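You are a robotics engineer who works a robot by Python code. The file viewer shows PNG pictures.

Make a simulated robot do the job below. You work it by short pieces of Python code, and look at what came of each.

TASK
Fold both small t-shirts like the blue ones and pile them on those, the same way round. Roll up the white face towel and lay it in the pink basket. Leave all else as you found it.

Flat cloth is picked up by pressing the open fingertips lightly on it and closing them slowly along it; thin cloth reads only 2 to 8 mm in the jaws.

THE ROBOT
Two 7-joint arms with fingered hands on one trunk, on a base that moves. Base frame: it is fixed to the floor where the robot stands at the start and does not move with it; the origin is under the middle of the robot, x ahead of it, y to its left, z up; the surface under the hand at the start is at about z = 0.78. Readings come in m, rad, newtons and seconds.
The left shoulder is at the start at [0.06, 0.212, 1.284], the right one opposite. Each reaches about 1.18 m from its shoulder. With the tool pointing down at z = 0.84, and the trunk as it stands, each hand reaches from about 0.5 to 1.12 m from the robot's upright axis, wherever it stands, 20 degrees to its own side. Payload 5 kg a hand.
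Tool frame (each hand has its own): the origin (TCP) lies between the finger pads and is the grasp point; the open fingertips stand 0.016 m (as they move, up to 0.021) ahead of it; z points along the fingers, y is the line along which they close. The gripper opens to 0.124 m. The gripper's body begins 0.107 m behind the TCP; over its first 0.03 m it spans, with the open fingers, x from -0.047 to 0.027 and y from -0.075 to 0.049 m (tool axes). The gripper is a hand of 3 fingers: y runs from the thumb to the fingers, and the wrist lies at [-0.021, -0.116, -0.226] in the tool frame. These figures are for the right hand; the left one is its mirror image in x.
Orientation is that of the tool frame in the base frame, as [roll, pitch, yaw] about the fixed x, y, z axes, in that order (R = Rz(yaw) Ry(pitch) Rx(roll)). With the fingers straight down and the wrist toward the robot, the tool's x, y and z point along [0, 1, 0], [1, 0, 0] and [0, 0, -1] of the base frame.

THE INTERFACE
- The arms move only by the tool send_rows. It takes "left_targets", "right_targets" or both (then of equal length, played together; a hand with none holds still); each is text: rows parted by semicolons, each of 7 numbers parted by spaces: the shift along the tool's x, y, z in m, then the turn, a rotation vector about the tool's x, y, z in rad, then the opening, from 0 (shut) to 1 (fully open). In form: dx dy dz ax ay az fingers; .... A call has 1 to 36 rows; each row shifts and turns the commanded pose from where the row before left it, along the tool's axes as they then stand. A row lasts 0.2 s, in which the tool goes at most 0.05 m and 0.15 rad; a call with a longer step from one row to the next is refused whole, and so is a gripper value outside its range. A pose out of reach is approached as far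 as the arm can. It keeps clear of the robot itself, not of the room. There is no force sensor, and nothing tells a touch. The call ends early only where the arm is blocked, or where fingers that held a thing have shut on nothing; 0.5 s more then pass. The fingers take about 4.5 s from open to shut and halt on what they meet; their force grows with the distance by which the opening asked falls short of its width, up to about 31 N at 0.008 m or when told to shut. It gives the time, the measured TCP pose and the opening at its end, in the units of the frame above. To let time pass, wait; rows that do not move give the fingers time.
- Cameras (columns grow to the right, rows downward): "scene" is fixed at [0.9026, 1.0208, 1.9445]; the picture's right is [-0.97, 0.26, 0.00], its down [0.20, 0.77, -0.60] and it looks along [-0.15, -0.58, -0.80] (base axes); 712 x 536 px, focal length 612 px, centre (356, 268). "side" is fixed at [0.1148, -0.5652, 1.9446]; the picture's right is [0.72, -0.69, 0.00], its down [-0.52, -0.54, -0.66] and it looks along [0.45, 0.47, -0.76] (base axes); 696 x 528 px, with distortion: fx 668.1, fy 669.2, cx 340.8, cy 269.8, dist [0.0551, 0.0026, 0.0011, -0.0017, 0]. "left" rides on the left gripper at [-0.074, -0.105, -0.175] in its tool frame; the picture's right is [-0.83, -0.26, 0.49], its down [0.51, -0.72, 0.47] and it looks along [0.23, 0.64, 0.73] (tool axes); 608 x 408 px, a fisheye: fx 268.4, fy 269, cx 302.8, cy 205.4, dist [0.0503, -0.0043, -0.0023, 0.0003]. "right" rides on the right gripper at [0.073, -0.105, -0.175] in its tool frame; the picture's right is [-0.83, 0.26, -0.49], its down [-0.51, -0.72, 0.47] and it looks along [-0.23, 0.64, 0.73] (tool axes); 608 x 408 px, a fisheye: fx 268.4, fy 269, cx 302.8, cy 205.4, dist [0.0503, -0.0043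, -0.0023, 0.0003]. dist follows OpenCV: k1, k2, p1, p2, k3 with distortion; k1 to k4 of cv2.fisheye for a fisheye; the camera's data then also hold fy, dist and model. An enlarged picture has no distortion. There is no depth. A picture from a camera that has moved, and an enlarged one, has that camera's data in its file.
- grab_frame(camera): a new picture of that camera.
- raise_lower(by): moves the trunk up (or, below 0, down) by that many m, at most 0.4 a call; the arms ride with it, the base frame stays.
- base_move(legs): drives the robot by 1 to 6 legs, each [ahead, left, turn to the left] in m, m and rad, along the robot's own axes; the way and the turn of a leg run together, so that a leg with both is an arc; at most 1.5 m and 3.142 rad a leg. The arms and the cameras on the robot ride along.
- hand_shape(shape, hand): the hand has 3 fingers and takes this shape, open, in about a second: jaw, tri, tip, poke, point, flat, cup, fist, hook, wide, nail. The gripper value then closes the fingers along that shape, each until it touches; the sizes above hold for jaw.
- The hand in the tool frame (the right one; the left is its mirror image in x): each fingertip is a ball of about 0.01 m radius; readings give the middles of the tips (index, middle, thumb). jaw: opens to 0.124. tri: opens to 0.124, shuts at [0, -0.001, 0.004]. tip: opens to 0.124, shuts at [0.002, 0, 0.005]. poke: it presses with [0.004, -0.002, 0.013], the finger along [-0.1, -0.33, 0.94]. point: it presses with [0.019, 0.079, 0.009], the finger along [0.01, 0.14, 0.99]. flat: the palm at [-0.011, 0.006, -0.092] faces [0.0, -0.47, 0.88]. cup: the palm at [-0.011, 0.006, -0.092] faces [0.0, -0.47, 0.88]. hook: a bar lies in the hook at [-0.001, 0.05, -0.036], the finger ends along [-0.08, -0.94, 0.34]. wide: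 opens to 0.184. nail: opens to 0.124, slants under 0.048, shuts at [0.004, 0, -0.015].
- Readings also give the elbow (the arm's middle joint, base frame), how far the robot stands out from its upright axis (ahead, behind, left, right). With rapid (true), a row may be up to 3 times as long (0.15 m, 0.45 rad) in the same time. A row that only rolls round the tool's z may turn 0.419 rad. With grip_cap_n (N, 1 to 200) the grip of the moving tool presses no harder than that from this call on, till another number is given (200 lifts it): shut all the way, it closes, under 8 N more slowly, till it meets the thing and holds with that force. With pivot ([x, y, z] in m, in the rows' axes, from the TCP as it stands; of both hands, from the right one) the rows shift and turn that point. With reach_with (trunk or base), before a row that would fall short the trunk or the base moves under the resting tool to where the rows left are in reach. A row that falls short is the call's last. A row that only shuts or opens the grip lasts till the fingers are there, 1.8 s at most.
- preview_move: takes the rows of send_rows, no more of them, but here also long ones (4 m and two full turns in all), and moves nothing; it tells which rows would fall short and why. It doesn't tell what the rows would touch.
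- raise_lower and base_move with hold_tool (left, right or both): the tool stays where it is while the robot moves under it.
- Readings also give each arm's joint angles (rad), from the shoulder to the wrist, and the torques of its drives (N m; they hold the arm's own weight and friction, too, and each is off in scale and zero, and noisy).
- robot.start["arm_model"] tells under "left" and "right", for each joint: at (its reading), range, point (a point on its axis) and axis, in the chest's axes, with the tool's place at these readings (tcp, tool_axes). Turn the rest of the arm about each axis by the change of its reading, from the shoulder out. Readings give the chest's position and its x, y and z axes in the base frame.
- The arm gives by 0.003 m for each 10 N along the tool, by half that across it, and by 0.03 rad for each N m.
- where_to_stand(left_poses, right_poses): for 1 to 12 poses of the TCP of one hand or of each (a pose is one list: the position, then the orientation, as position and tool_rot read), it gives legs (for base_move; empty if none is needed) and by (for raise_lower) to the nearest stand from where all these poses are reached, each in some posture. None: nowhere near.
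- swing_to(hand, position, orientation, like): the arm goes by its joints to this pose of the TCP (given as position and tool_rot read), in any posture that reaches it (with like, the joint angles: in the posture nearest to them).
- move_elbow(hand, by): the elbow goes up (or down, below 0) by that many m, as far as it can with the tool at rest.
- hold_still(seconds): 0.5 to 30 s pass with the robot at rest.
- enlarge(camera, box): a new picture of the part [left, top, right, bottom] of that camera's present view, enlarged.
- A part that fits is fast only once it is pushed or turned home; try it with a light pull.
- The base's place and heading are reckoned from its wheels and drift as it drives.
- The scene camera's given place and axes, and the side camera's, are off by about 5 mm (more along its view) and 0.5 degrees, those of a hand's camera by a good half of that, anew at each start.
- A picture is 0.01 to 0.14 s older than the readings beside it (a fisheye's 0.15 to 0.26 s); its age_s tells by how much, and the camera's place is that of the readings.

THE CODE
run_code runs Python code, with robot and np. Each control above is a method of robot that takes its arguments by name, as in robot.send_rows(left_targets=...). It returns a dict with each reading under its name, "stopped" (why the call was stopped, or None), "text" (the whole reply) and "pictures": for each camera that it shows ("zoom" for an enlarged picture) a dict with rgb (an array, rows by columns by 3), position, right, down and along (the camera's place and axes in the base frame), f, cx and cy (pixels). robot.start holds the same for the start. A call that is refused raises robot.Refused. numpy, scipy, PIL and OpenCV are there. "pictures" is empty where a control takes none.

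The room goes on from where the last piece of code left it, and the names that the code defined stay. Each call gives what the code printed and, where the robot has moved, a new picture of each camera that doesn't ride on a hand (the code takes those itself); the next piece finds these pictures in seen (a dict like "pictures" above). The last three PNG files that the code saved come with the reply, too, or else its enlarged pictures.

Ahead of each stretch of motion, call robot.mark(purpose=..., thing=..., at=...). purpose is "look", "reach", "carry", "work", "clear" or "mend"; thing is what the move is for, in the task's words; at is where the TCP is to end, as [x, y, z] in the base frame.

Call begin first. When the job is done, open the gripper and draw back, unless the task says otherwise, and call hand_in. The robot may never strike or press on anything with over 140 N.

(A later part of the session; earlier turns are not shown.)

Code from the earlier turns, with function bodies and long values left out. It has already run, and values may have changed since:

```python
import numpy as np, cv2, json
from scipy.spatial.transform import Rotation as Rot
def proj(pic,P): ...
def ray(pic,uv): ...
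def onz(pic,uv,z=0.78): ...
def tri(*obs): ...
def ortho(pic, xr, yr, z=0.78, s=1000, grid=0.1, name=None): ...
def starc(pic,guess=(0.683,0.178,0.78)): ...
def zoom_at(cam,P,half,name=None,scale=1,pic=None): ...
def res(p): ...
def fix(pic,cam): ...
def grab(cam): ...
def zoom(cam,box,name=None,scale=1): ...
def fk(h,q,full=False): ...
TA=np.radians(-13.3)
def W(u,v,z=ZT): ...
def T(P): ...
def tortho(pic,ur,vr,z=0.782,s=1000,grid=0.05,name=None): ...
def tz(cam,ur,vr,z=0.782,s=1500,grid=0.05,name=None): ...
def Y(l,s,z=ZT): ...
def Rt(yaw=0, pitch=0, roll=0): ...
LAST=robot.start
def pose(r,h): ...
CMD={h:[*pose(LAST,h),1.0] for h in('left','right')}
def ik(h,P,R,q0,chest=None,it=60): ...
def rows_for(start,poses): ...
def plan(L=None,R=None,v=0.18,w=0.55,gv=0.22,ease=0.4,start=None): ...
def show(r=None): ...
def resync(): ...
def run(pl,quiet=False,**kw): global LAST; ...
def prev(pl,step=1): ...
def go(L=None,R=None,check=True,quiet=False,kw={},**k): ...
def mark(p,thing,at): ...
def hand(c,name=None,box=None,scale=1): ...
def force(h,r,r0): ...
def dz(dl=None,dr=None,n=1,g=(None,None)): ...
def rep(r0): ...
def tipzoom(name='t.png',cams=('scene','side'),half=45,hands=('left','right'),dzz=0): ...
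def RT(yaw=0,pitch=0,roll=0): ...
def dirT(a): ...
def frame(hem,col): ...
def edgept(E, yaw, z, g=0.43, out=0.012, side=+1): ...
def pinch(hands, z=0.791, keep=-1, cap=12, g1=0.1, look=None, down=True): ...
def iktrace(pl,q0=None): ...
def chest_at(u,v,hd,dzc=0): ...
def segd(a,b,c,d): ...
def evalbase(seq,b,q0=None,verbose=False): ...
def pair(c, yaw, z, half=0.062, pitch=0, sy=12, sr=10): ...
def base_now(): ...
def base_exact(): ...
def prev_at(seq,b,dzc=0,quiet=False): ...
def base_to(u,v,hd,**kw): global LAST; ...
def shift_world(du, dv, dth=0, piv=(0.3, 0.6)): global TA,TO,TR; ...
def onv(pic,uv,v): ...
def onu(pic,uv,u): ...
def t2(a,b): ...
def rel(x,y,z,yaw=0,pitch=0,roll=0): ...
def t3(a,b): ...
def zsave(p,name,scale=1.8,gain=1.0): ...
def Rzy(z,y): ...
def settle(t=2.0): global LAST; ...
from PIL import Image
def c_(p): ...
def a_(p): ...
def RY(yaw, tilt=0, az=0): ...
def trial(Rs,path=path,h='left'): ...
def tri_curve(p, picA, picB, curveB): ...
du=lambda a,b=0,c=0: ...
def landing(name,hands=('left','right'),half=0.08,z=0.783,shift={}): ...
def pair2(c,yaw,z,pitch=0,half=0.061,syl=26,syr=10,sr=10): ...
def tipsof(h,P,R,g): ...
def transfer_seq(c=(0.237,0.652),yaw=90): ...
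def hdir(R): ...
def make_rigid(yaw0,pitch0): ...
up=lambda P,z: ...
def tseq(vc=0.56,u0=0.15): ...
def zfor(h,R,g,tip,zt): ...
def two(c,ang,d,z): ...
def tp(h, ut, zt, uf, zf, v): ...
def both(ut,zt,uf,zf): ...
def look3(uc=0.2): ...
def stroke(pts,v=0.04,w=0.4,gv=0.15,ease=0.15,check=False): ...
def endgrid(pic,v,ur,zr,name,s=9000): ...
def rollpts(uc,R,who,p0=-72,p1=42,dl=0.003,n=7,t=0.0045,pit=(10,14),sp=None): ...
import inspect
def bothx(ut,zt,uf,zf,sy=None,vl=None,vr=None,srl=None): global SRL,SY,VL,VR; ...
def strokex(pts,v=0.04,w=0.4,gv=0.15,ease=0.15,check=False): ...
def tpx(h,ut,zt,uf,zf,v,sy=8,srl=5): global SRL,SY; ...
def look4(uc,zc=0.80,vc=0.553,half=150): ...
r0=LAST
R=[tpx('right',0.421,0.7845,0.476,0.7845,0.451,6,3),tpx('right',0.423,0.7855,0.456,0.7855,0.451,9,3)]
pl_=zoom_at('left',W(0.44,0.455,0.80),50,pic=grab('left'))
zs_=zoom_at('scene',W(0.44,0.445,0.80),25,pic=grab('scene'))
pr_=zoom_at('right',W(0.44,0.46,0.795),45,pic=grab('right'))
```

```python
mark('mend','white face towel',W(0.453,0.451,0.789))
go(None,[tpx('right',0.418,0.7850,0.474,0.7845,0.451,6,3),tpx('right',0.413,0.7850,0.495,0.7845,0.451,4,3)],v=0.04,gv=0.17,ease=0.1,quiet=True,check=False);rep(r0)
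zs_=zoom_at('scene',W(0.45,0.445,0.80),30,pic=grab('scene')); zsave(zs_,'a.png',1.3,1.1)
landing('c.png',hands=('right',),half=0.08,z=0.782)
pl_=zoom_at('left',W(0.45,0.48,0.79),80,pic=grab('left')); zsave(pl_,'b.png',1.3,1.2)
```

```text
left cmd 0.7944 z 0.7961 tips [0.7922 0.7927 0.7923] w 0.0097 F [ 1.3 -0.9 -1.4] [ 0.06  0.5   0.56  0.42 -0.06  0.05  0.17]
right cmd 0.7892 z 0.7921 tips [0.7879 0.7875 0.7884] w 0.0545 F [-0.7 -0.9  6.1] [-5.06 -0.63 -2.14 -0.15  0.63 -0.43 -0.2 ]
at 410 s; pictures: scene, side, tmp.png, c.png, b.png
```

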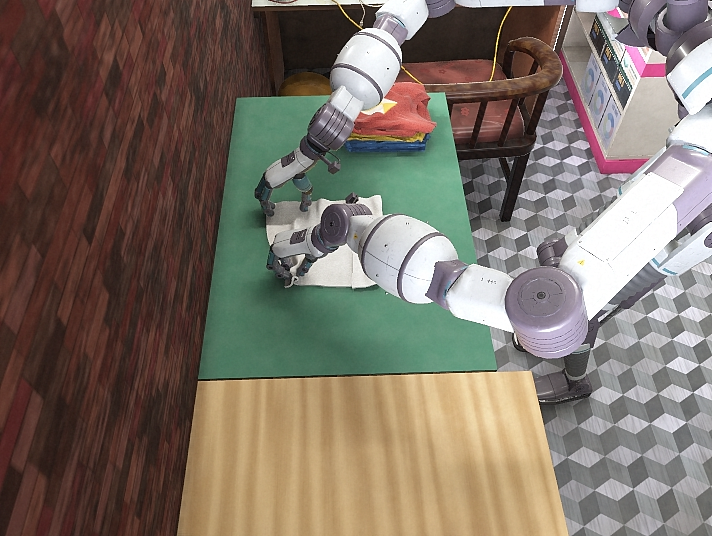

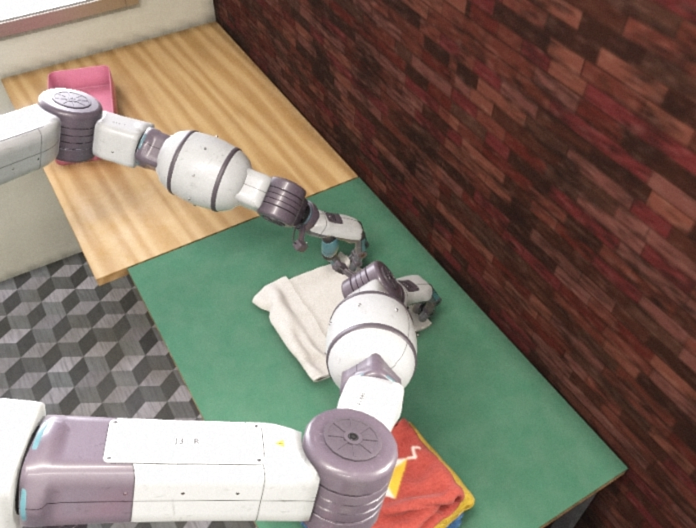

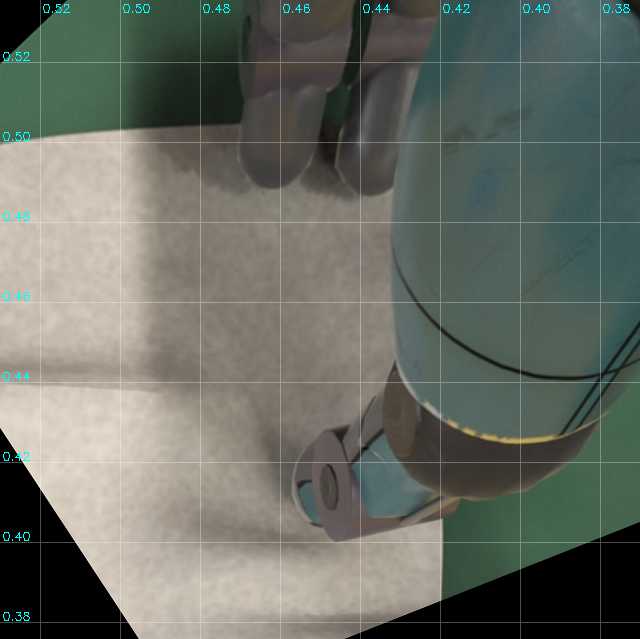

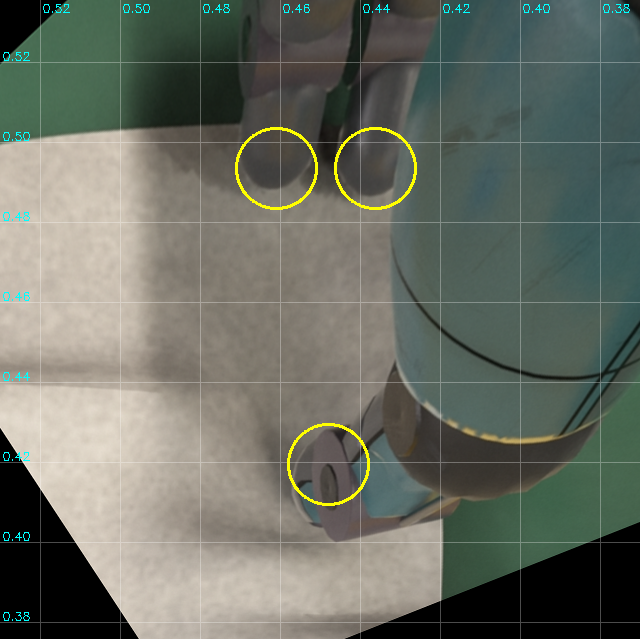

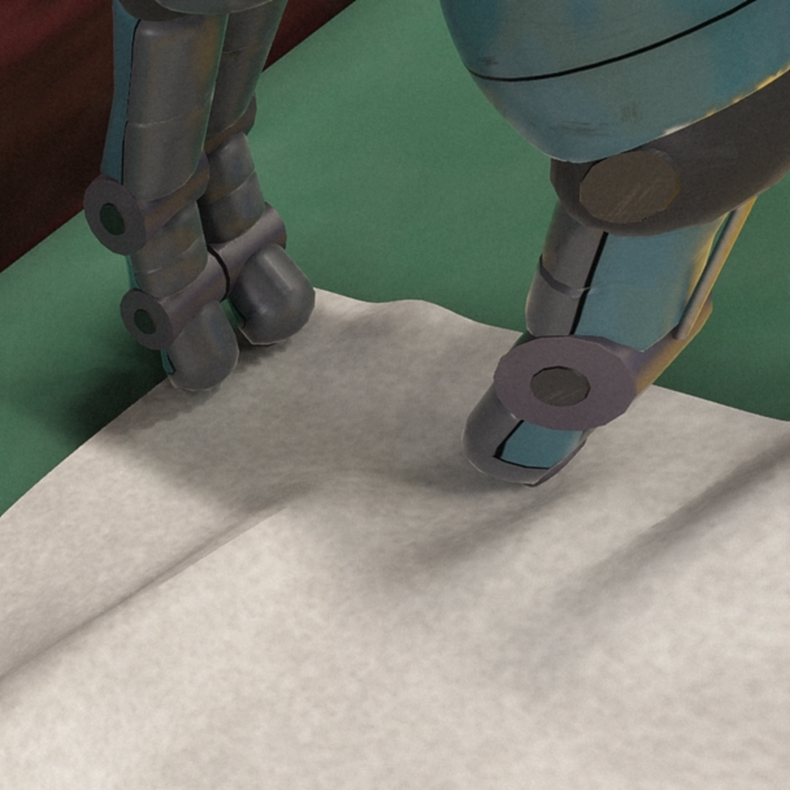

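```python
mark('work','white face towel',W(0.445,0.460,0.789))
go(None,[tpx('right',0.421,0.7850,0.481,0.7845,0.460,5,3)],v=0.03,gv=0.13,ease=0.1,quiet=True,check=False);rep(r0)
zs_=zoom_at('scene',W(0.45,0.445,0.80),30,pic=grab('scene')); zsave(zs_,'a.png',1.3,1.1)
pl_=zoom_at('left',W(0.45,0.48,0.79),80,pic=grab('left')); zsave(pl_,'b.png',1.3,1.2)
```

```text
left cmd 0.7944 z 0.7962 tips [0.7923 0.7928 0.7924] w 0.0097 F [ 2.   0.  -2.2] [ 0.21 -0.56  1.34  1.26 -0.08  0.14 -0.13]
right cmd 0.7892 z 0.7919 tips [0.7883 0.7877 0.7882] w 0.0362 F [-1.1 -3.6  6.5] [-5.14 -2.93 -2.02  1.22  0.74  0.58  0.11]
at 412 s; pictures: scene, side, a.png, b.png
```

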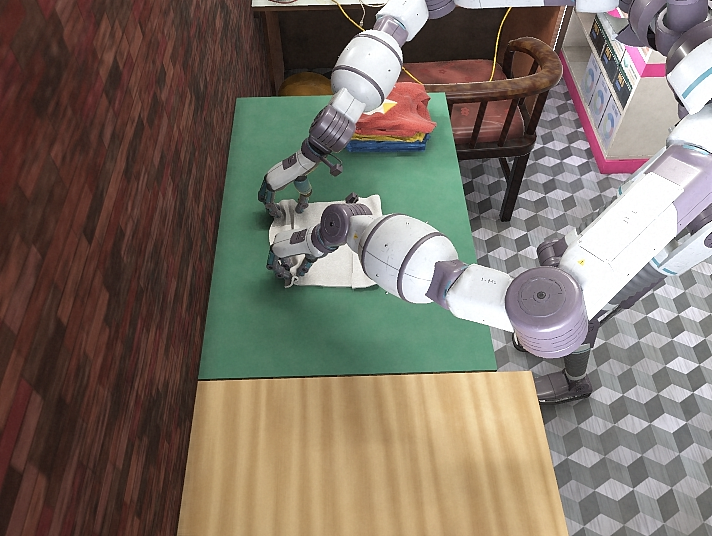

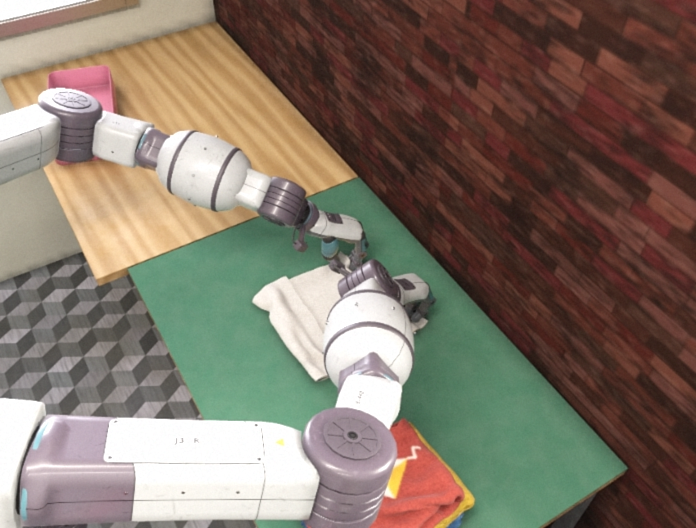

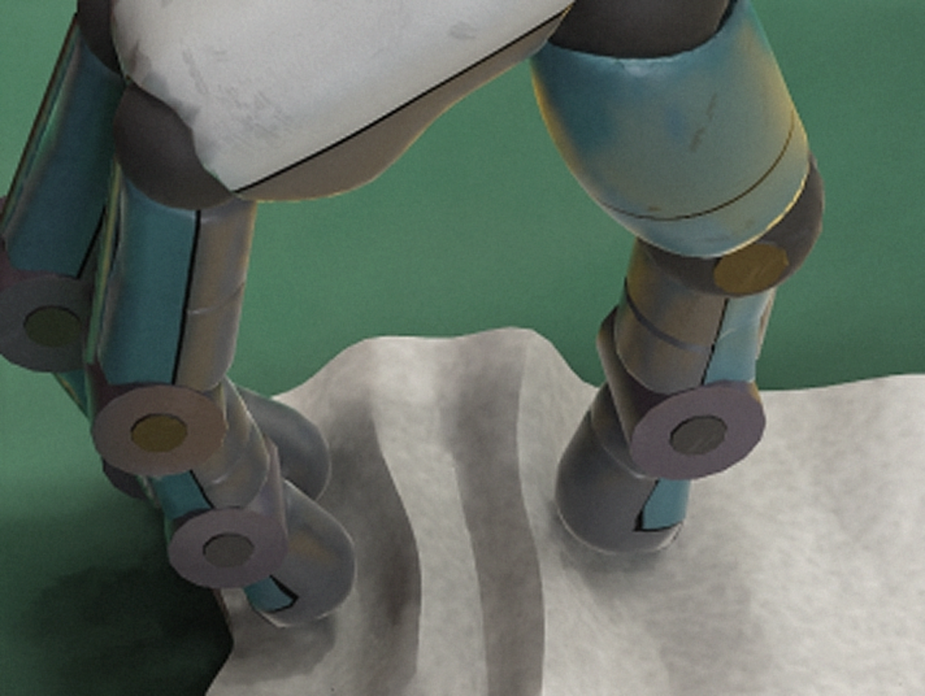

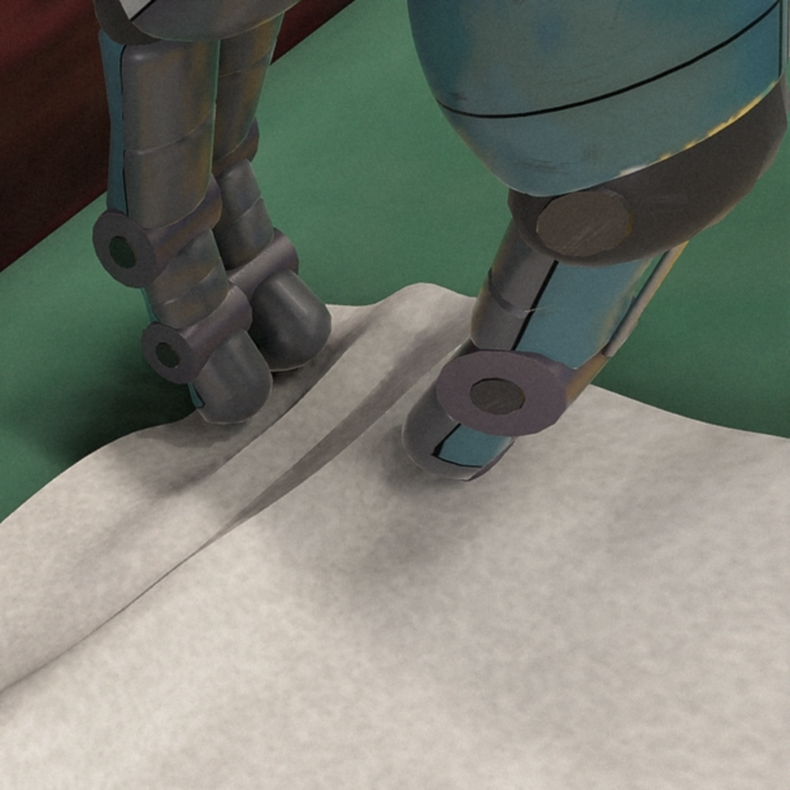

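```python
mark('work','white face towel',W(0.438,0.553,0.792))
go(None,[tpx('right',0.424,0.7852,0.455,0.7852,0.463,9,3)],v=0.03,gv=0.13,ease=0.1,quiet=True,check=False)
run({h:[(CMD[h][0],CMD[h][1],0.0)] for h in('left','right')},True,grip_cap_n=14);rep(r0)
PL,PR=T(CMD['left'][0]),T(CMD['right'][0]);print(PL,PR)
zs_=zoom_at('scene',W(0.44,0.455,0.80),30,pic=grab('scene')); zsave(zs_,'c.png',1.3,1.1)
go([(W(PL[0],0.655,0.815),),(W(0.432,0.657,0.845),)],[(W(PR[0],0.461,0.812),),(W(0.436,0.454,0.842),)],v=0.05,ease=0.3,quiet=True,check=False);rep(r0)
look4(0.435,0.84)
```

```text
left cmd 0.7944 z 0.7958 tips [0.7931 0.7922 0.7924] w 0.0078 F [-0.2 -0.8 -2. ] [ 0.74  0.87  2.11 -0.05 -0.46  0.15  0.07]
right cmd 0.7896 z 0.7915 tips [0.7893 0.7877 0.7901] w 0.0127 F [ 3.9 -1.6  2.7] [-5.03 -0.97 -1.32  1.86  0.86 -0.24 -0.17]
[0.43300705 0.654      0.79444345] [0.43999117 0.463      0.78963985]
left cmd 0.8450 z 0.8442 tips [0.8401 0.8407 0.8408] w 0.0059 F [-2.   0.4 -5.5] [ 4.58  0.05  4.63  0.08 -0.65  0.66  0.19]
right cmd 0.8420 z 0.8416 tips [0.838  0.8371 0.8399] w 0.0084 F [-4.1 -0.5  2.2] [-0.9  -0.31  1.51 -1.29 -0.08 -0.13 -0.15]
at 418 s; pictures: scene, side, c.png, a.png, b.png
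```

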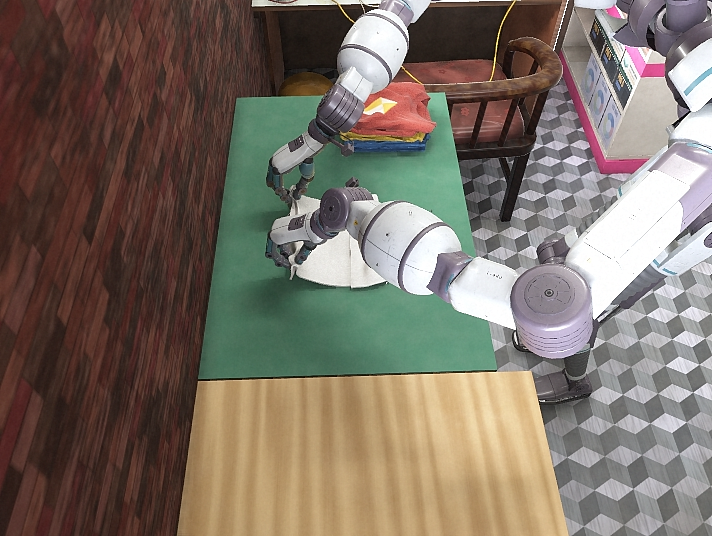

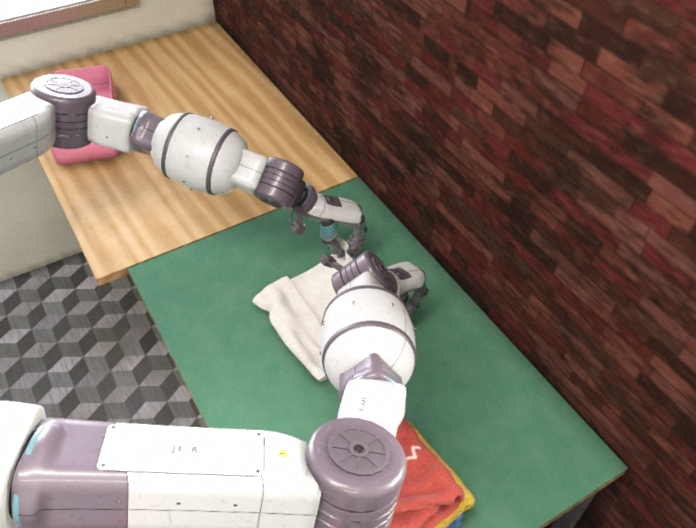

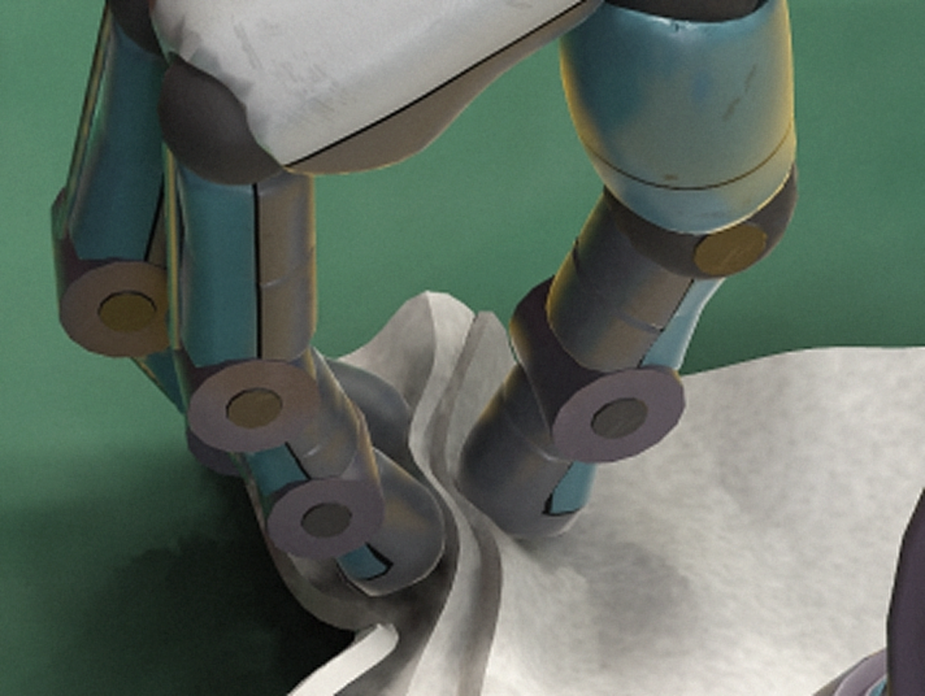

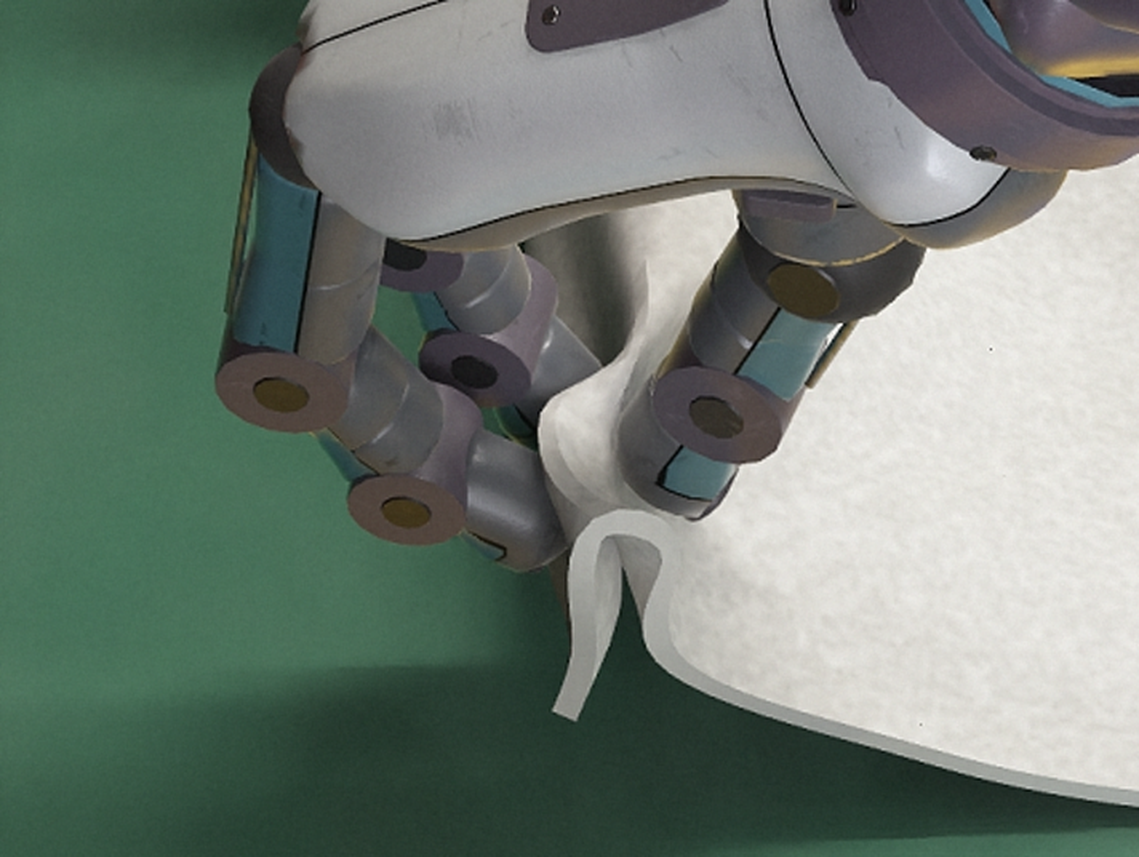

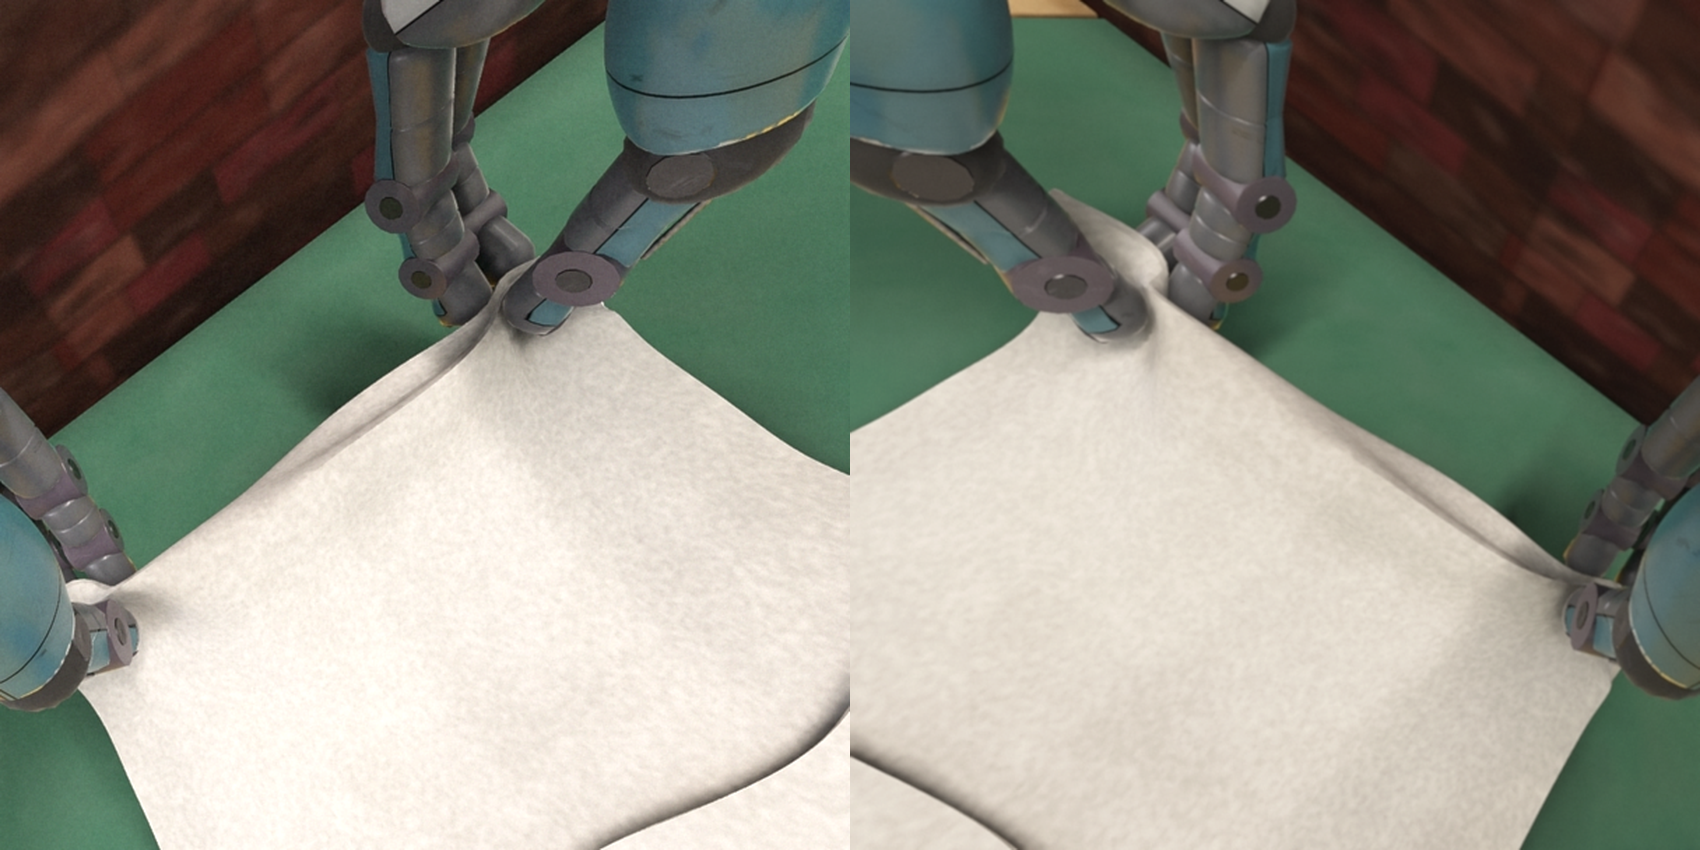

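```python
zs_=zoom_at('scene',W(0.44,0.455,0.835),30,pic=grab('scene')); zsave(zs_,'a.png',1.5,1.1)
pl_=zoom_at('left',W(0.437,0.46,0.835),45,pic=grab('left')); zsave(pl_,'b.png',1.3,1.2)
def hp(h,u,v,z,pitch=0,sy=9,srl=3,g=None):
    sg=1 if h=='left' else -1
    R=Rot.from_euler('z',TA).as_matrix()@Rot.from_euler('y',-pitch,degrees=True).as_matrix()@Rt(-sg*sy,0,sg*srl)
    return (W(u,v,z),R,g)
for h in('left','right'): print(np.degrees(Rot.from_matrix(CMD[h][1].T@hp(h,0,0,0)[1]).as_rotvec()))
path=[(0.40,0.95,8),(0.38,1.08,18),(0.44,1.175,25),(0.49,1.175,28),(0.47,1.12,25),(0.38,1.02,15),(0.28,0.92,5),(0.20,0.84,-5),(0.21,0.812,-30)]
Lp=[hp('left',u,0.657,z,p) for u,z,p in path];Rp=[hp('right',u,0.454,z,p) for u,z,p in path]
prev(plan(Lp,Rp,v=0.2))
```

```text
[ 3.32258868 -0.52696854 -0.17412949]
[3.53070528 0.55997621 0.18503642]
28 rows; every row is in reach
at 418 s; pictures: scene, side, a.png, b.png
```

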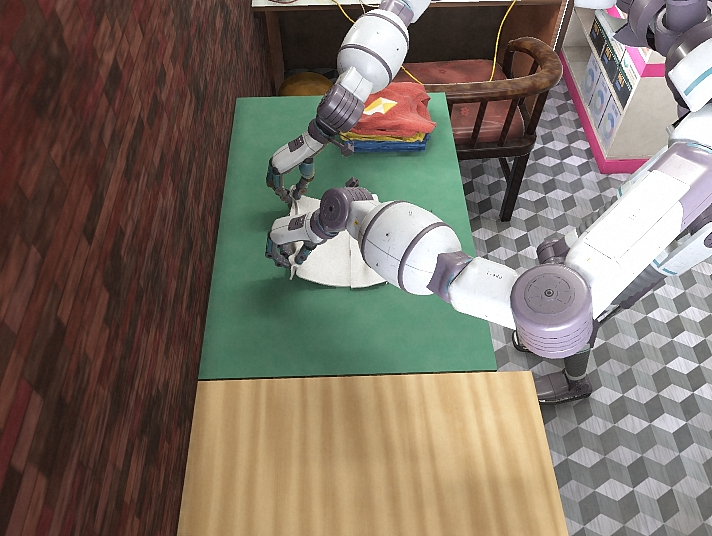

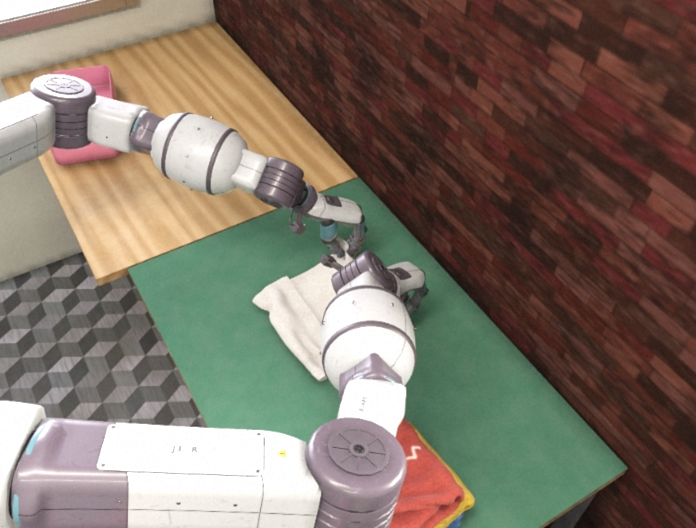

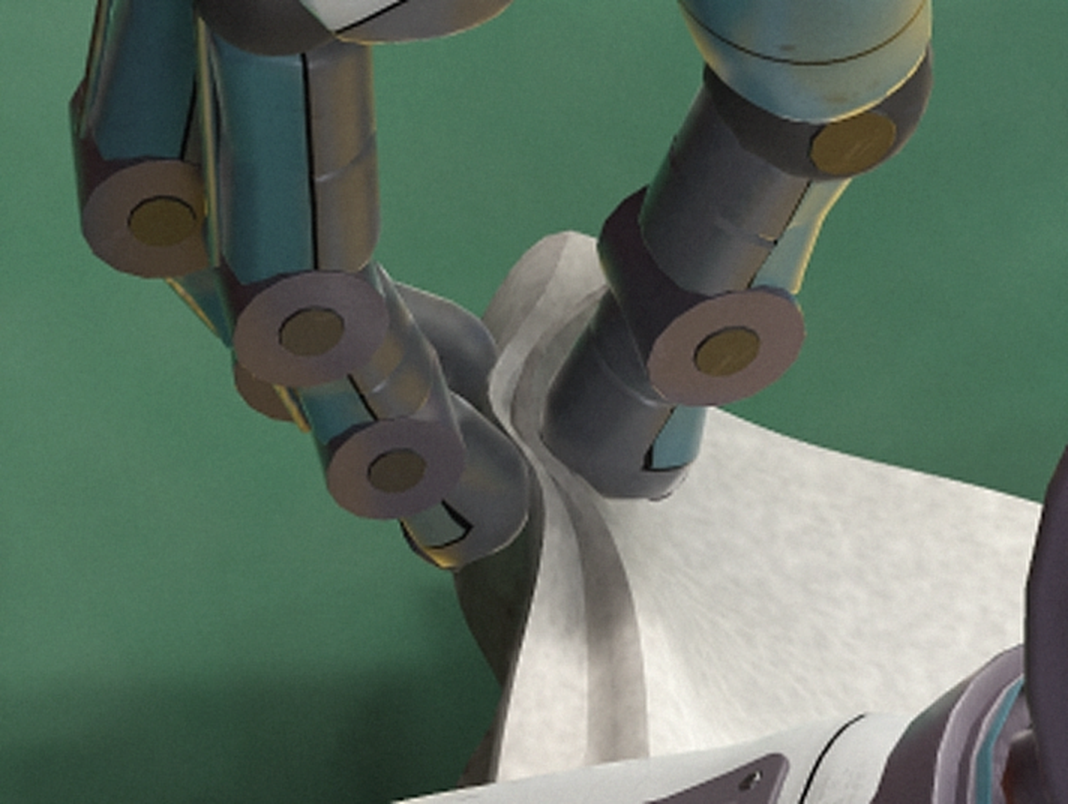

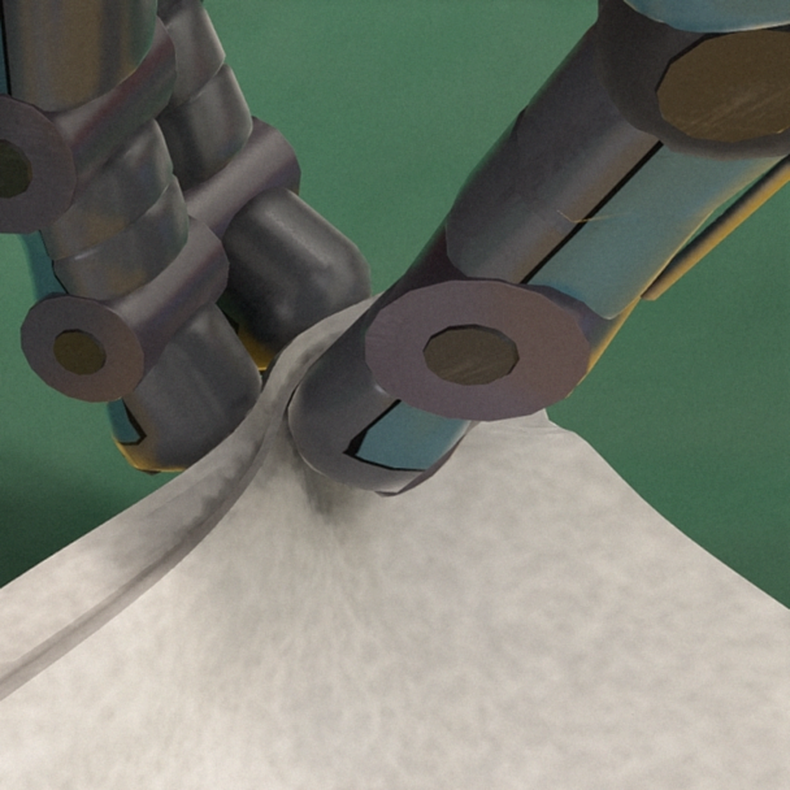

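```python
mark('carry','white face towel',W(0.41,0.555,0.93))
go([hp('left',0.41,0.657,0.93,3)],[hp('right',0.41,0.455,0.93,3)],v=0.10,ease=0.3,quiet=True,check=False,kw=dict(grip_cap_n=6));rep(LAST)
zs_=zoom_at('scene',W(0.41,0.56,0.90),70,pic=grab('scene')); zsave(zs_,'a.png',1.5,1.1)
pl_=zoom_at('left',W(0.41,0.46,0.925),45,pic=grab('left')); zsave(pl_,'b.png',1.3,1.2)
```

```text
left cmd 0.9300 z 0.9286 tips [0.9244 0.925  0.9256] w 0.0054 F [0. 0. 0.] [0. 0. 0. 0. 0. 0. 0.]
right cmd 0.9300 z 0.9289 tips [0.9252 0.9232 0.925 ] w 0.0078 F [0. 0. 0.] [0. 0. 0. 0. 0. 0. 0.]
at 420 s; pictures: scene, side, a.png, b.png
```

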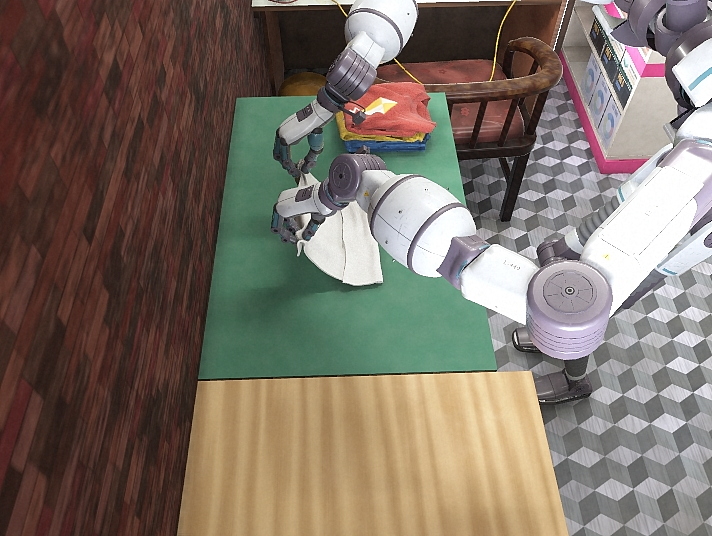

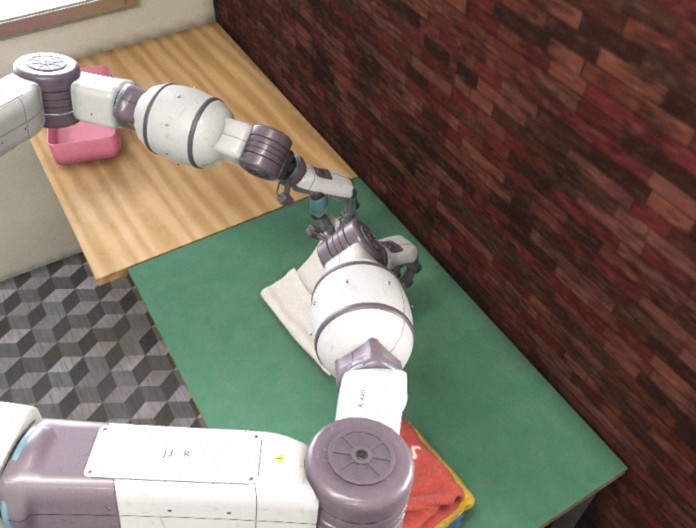

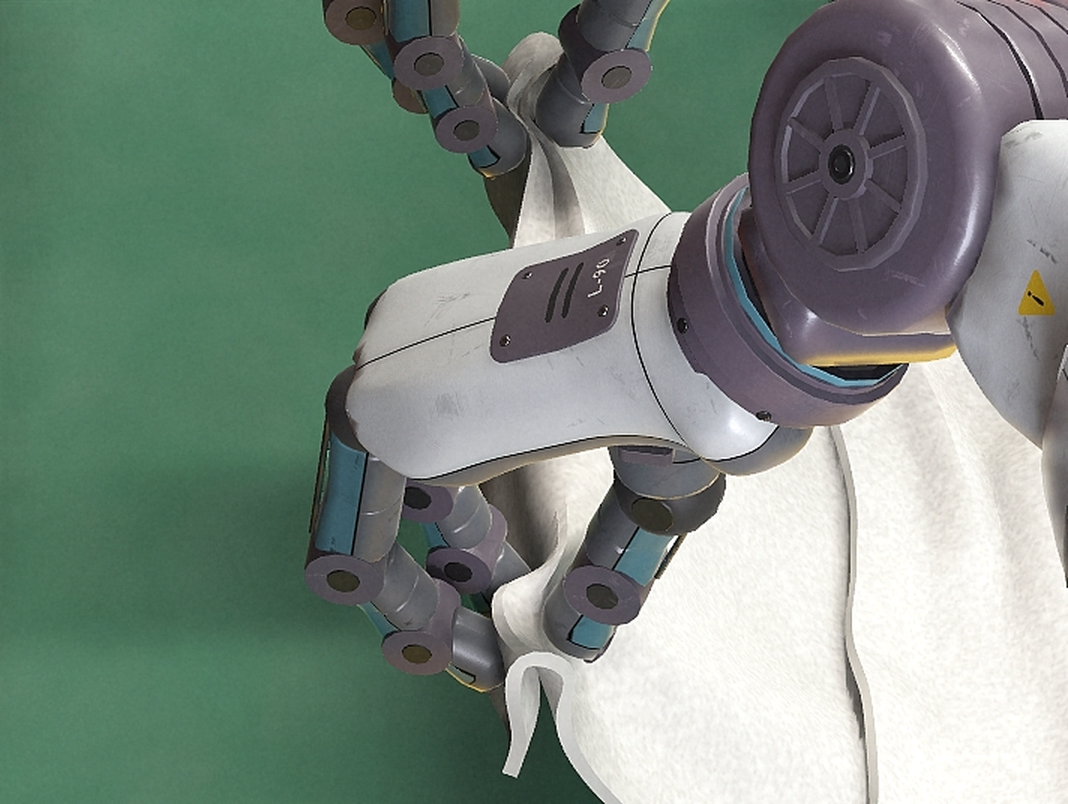

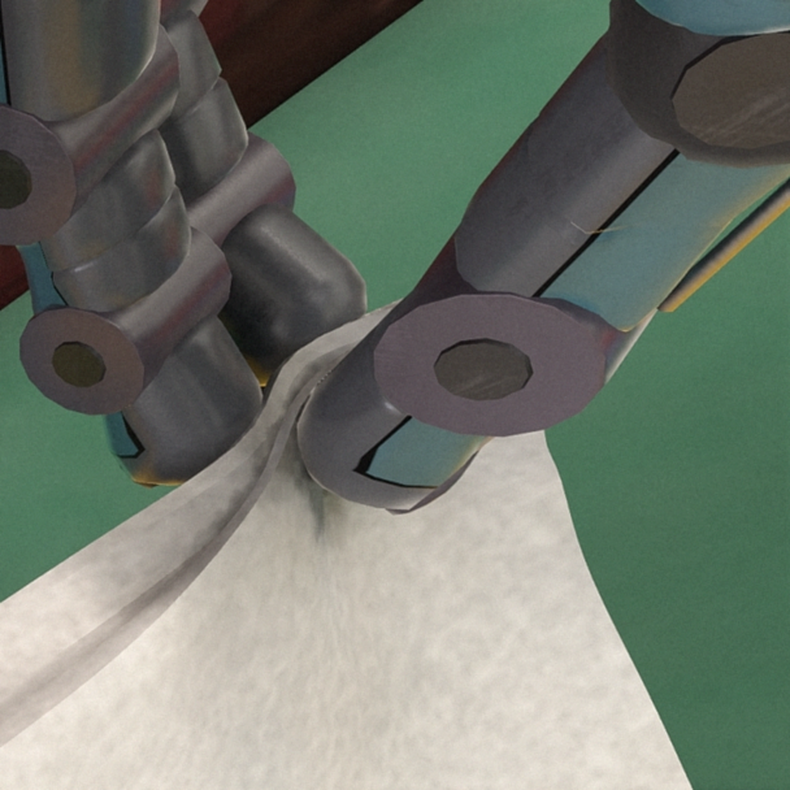

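```python
path=[(0.40,1.02,6),(0.425,1.11,10),(0.485,1.160,14)]
Lp=[hp('left',u,0.657,z,p) for u,z,p in path];Rp=[hp('right',u,0.455,z,p) for u,z,p in path]
mark('carry','white face towel',W(0.485,0.555,1.16))
go(Lp,Rp,v=0.13,ease=0.5,quiet=True);rep(LAST)
zs_=zoom_at('scene',W(0.46,0.56,0.97),110,pic=grab('scene')); zsave(zs_,'a.png',1.5,1.1)
zs_=zoom_at('side',W(0.46,0.56,0.95),130,pic=grab('side')); zsave(zs_,'b.png',1.5,1.0)
```

```text
13 rows; every row is in reach
left cmd 1.1600 z 1.1586 tips [1.1565 1.158  1.1536] w 0.0054 F [0. 0. 0.] [0. 0. 0. 0. 0. 0. 0.]
right cmd 1.1600 z 1.1593 tips [1.1579 1.1569 1.1536] w 0.0078 F [0. 0. 0.] [0. 0. 0. 0. 0. 0. 0.]
at 424 s; pictures: scene, side, a.png, b.png
```

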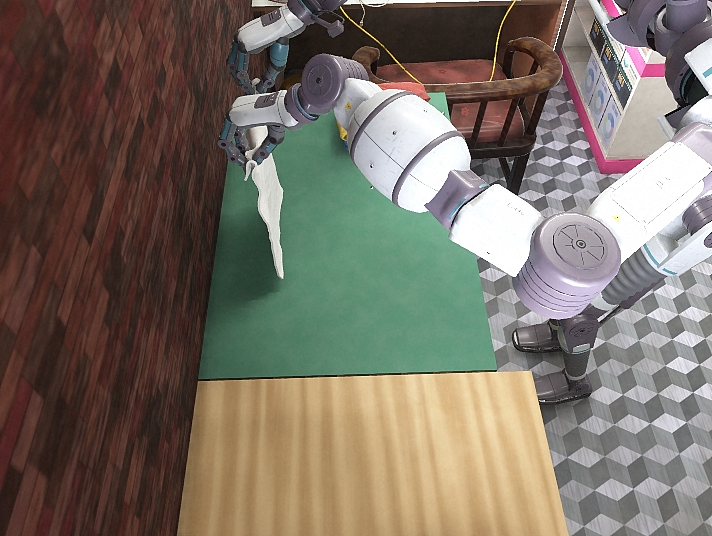

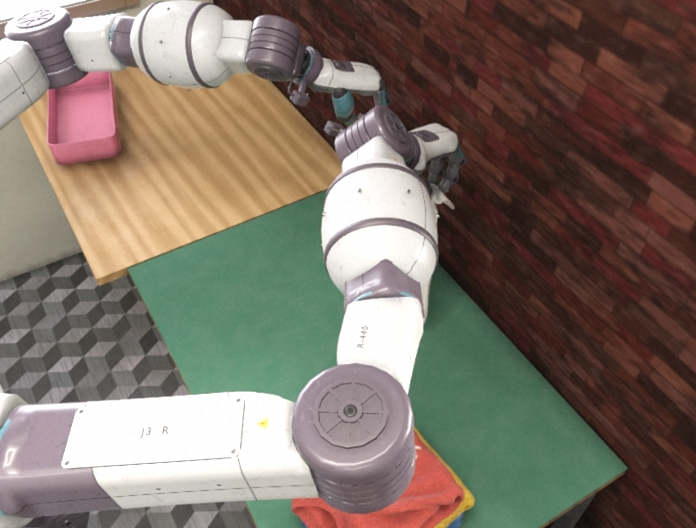

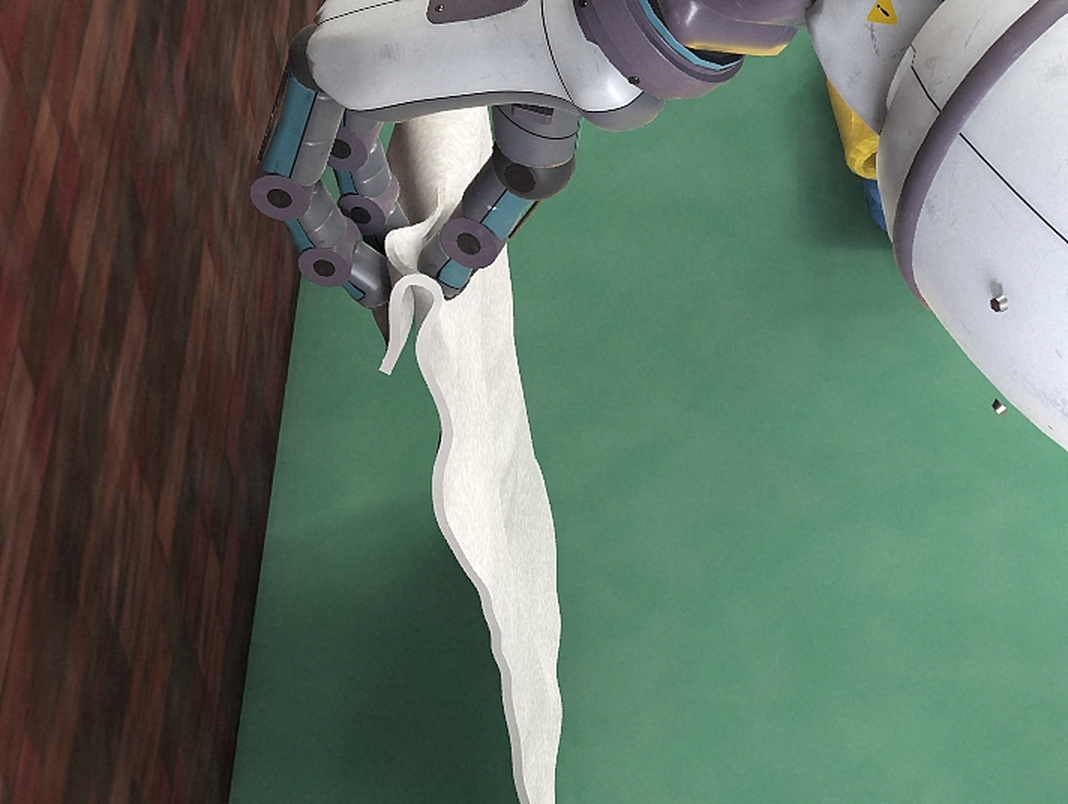

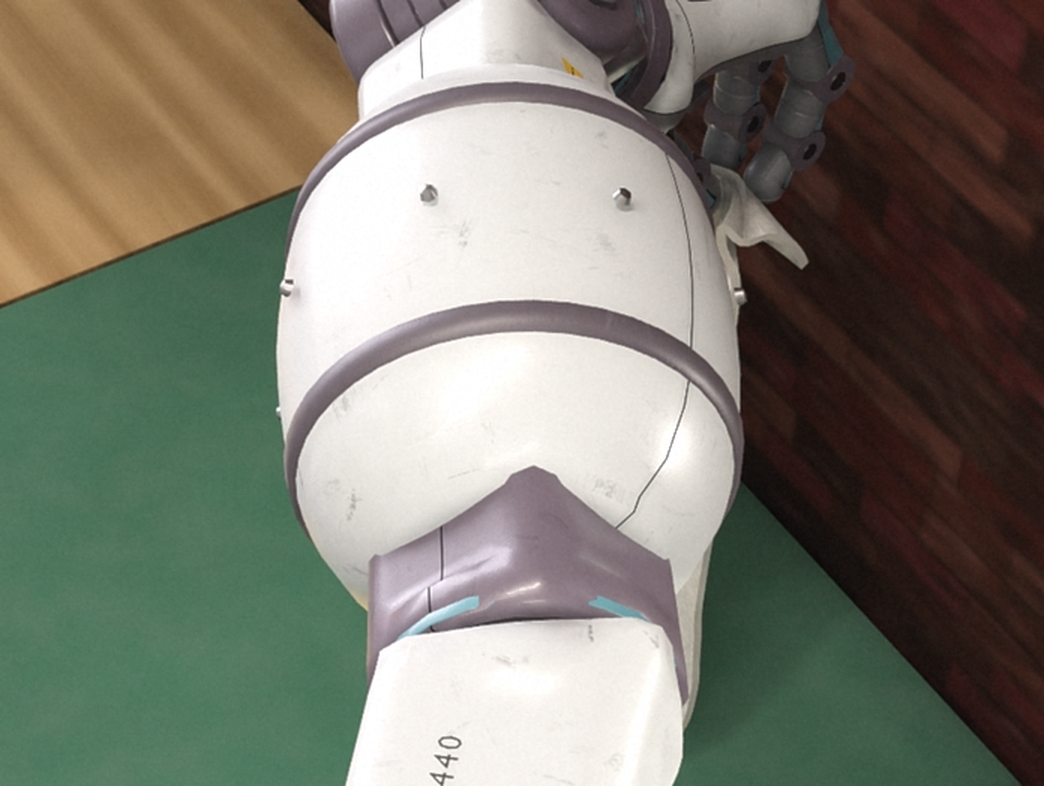

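```python
zs_=zoom_at('scene',W(0.475,0.62,0.82),55,pic=grab('scene')); zsave(zs_,'a.png',1.5,1.1)
pL=grab('left');pR=grab('right')
zl=zoom_at('left',W(0.475,0.555,0.86),95,pic=pL);zr=zoom_at('right',W(0.475,0.555,0.86),95,pic=pR)
Image.fromarray(np.hstack([np.array(Image.fromarray(np.clip(z['rgb']*k,0,255).astype(np.uint8)).resize((800,800),Image.LANCZOS)) for z,k in((zl,1.25),(zr,0.95))])).save('b.png')
```

```text
at 426 s; pictures: a.png, b.png
```

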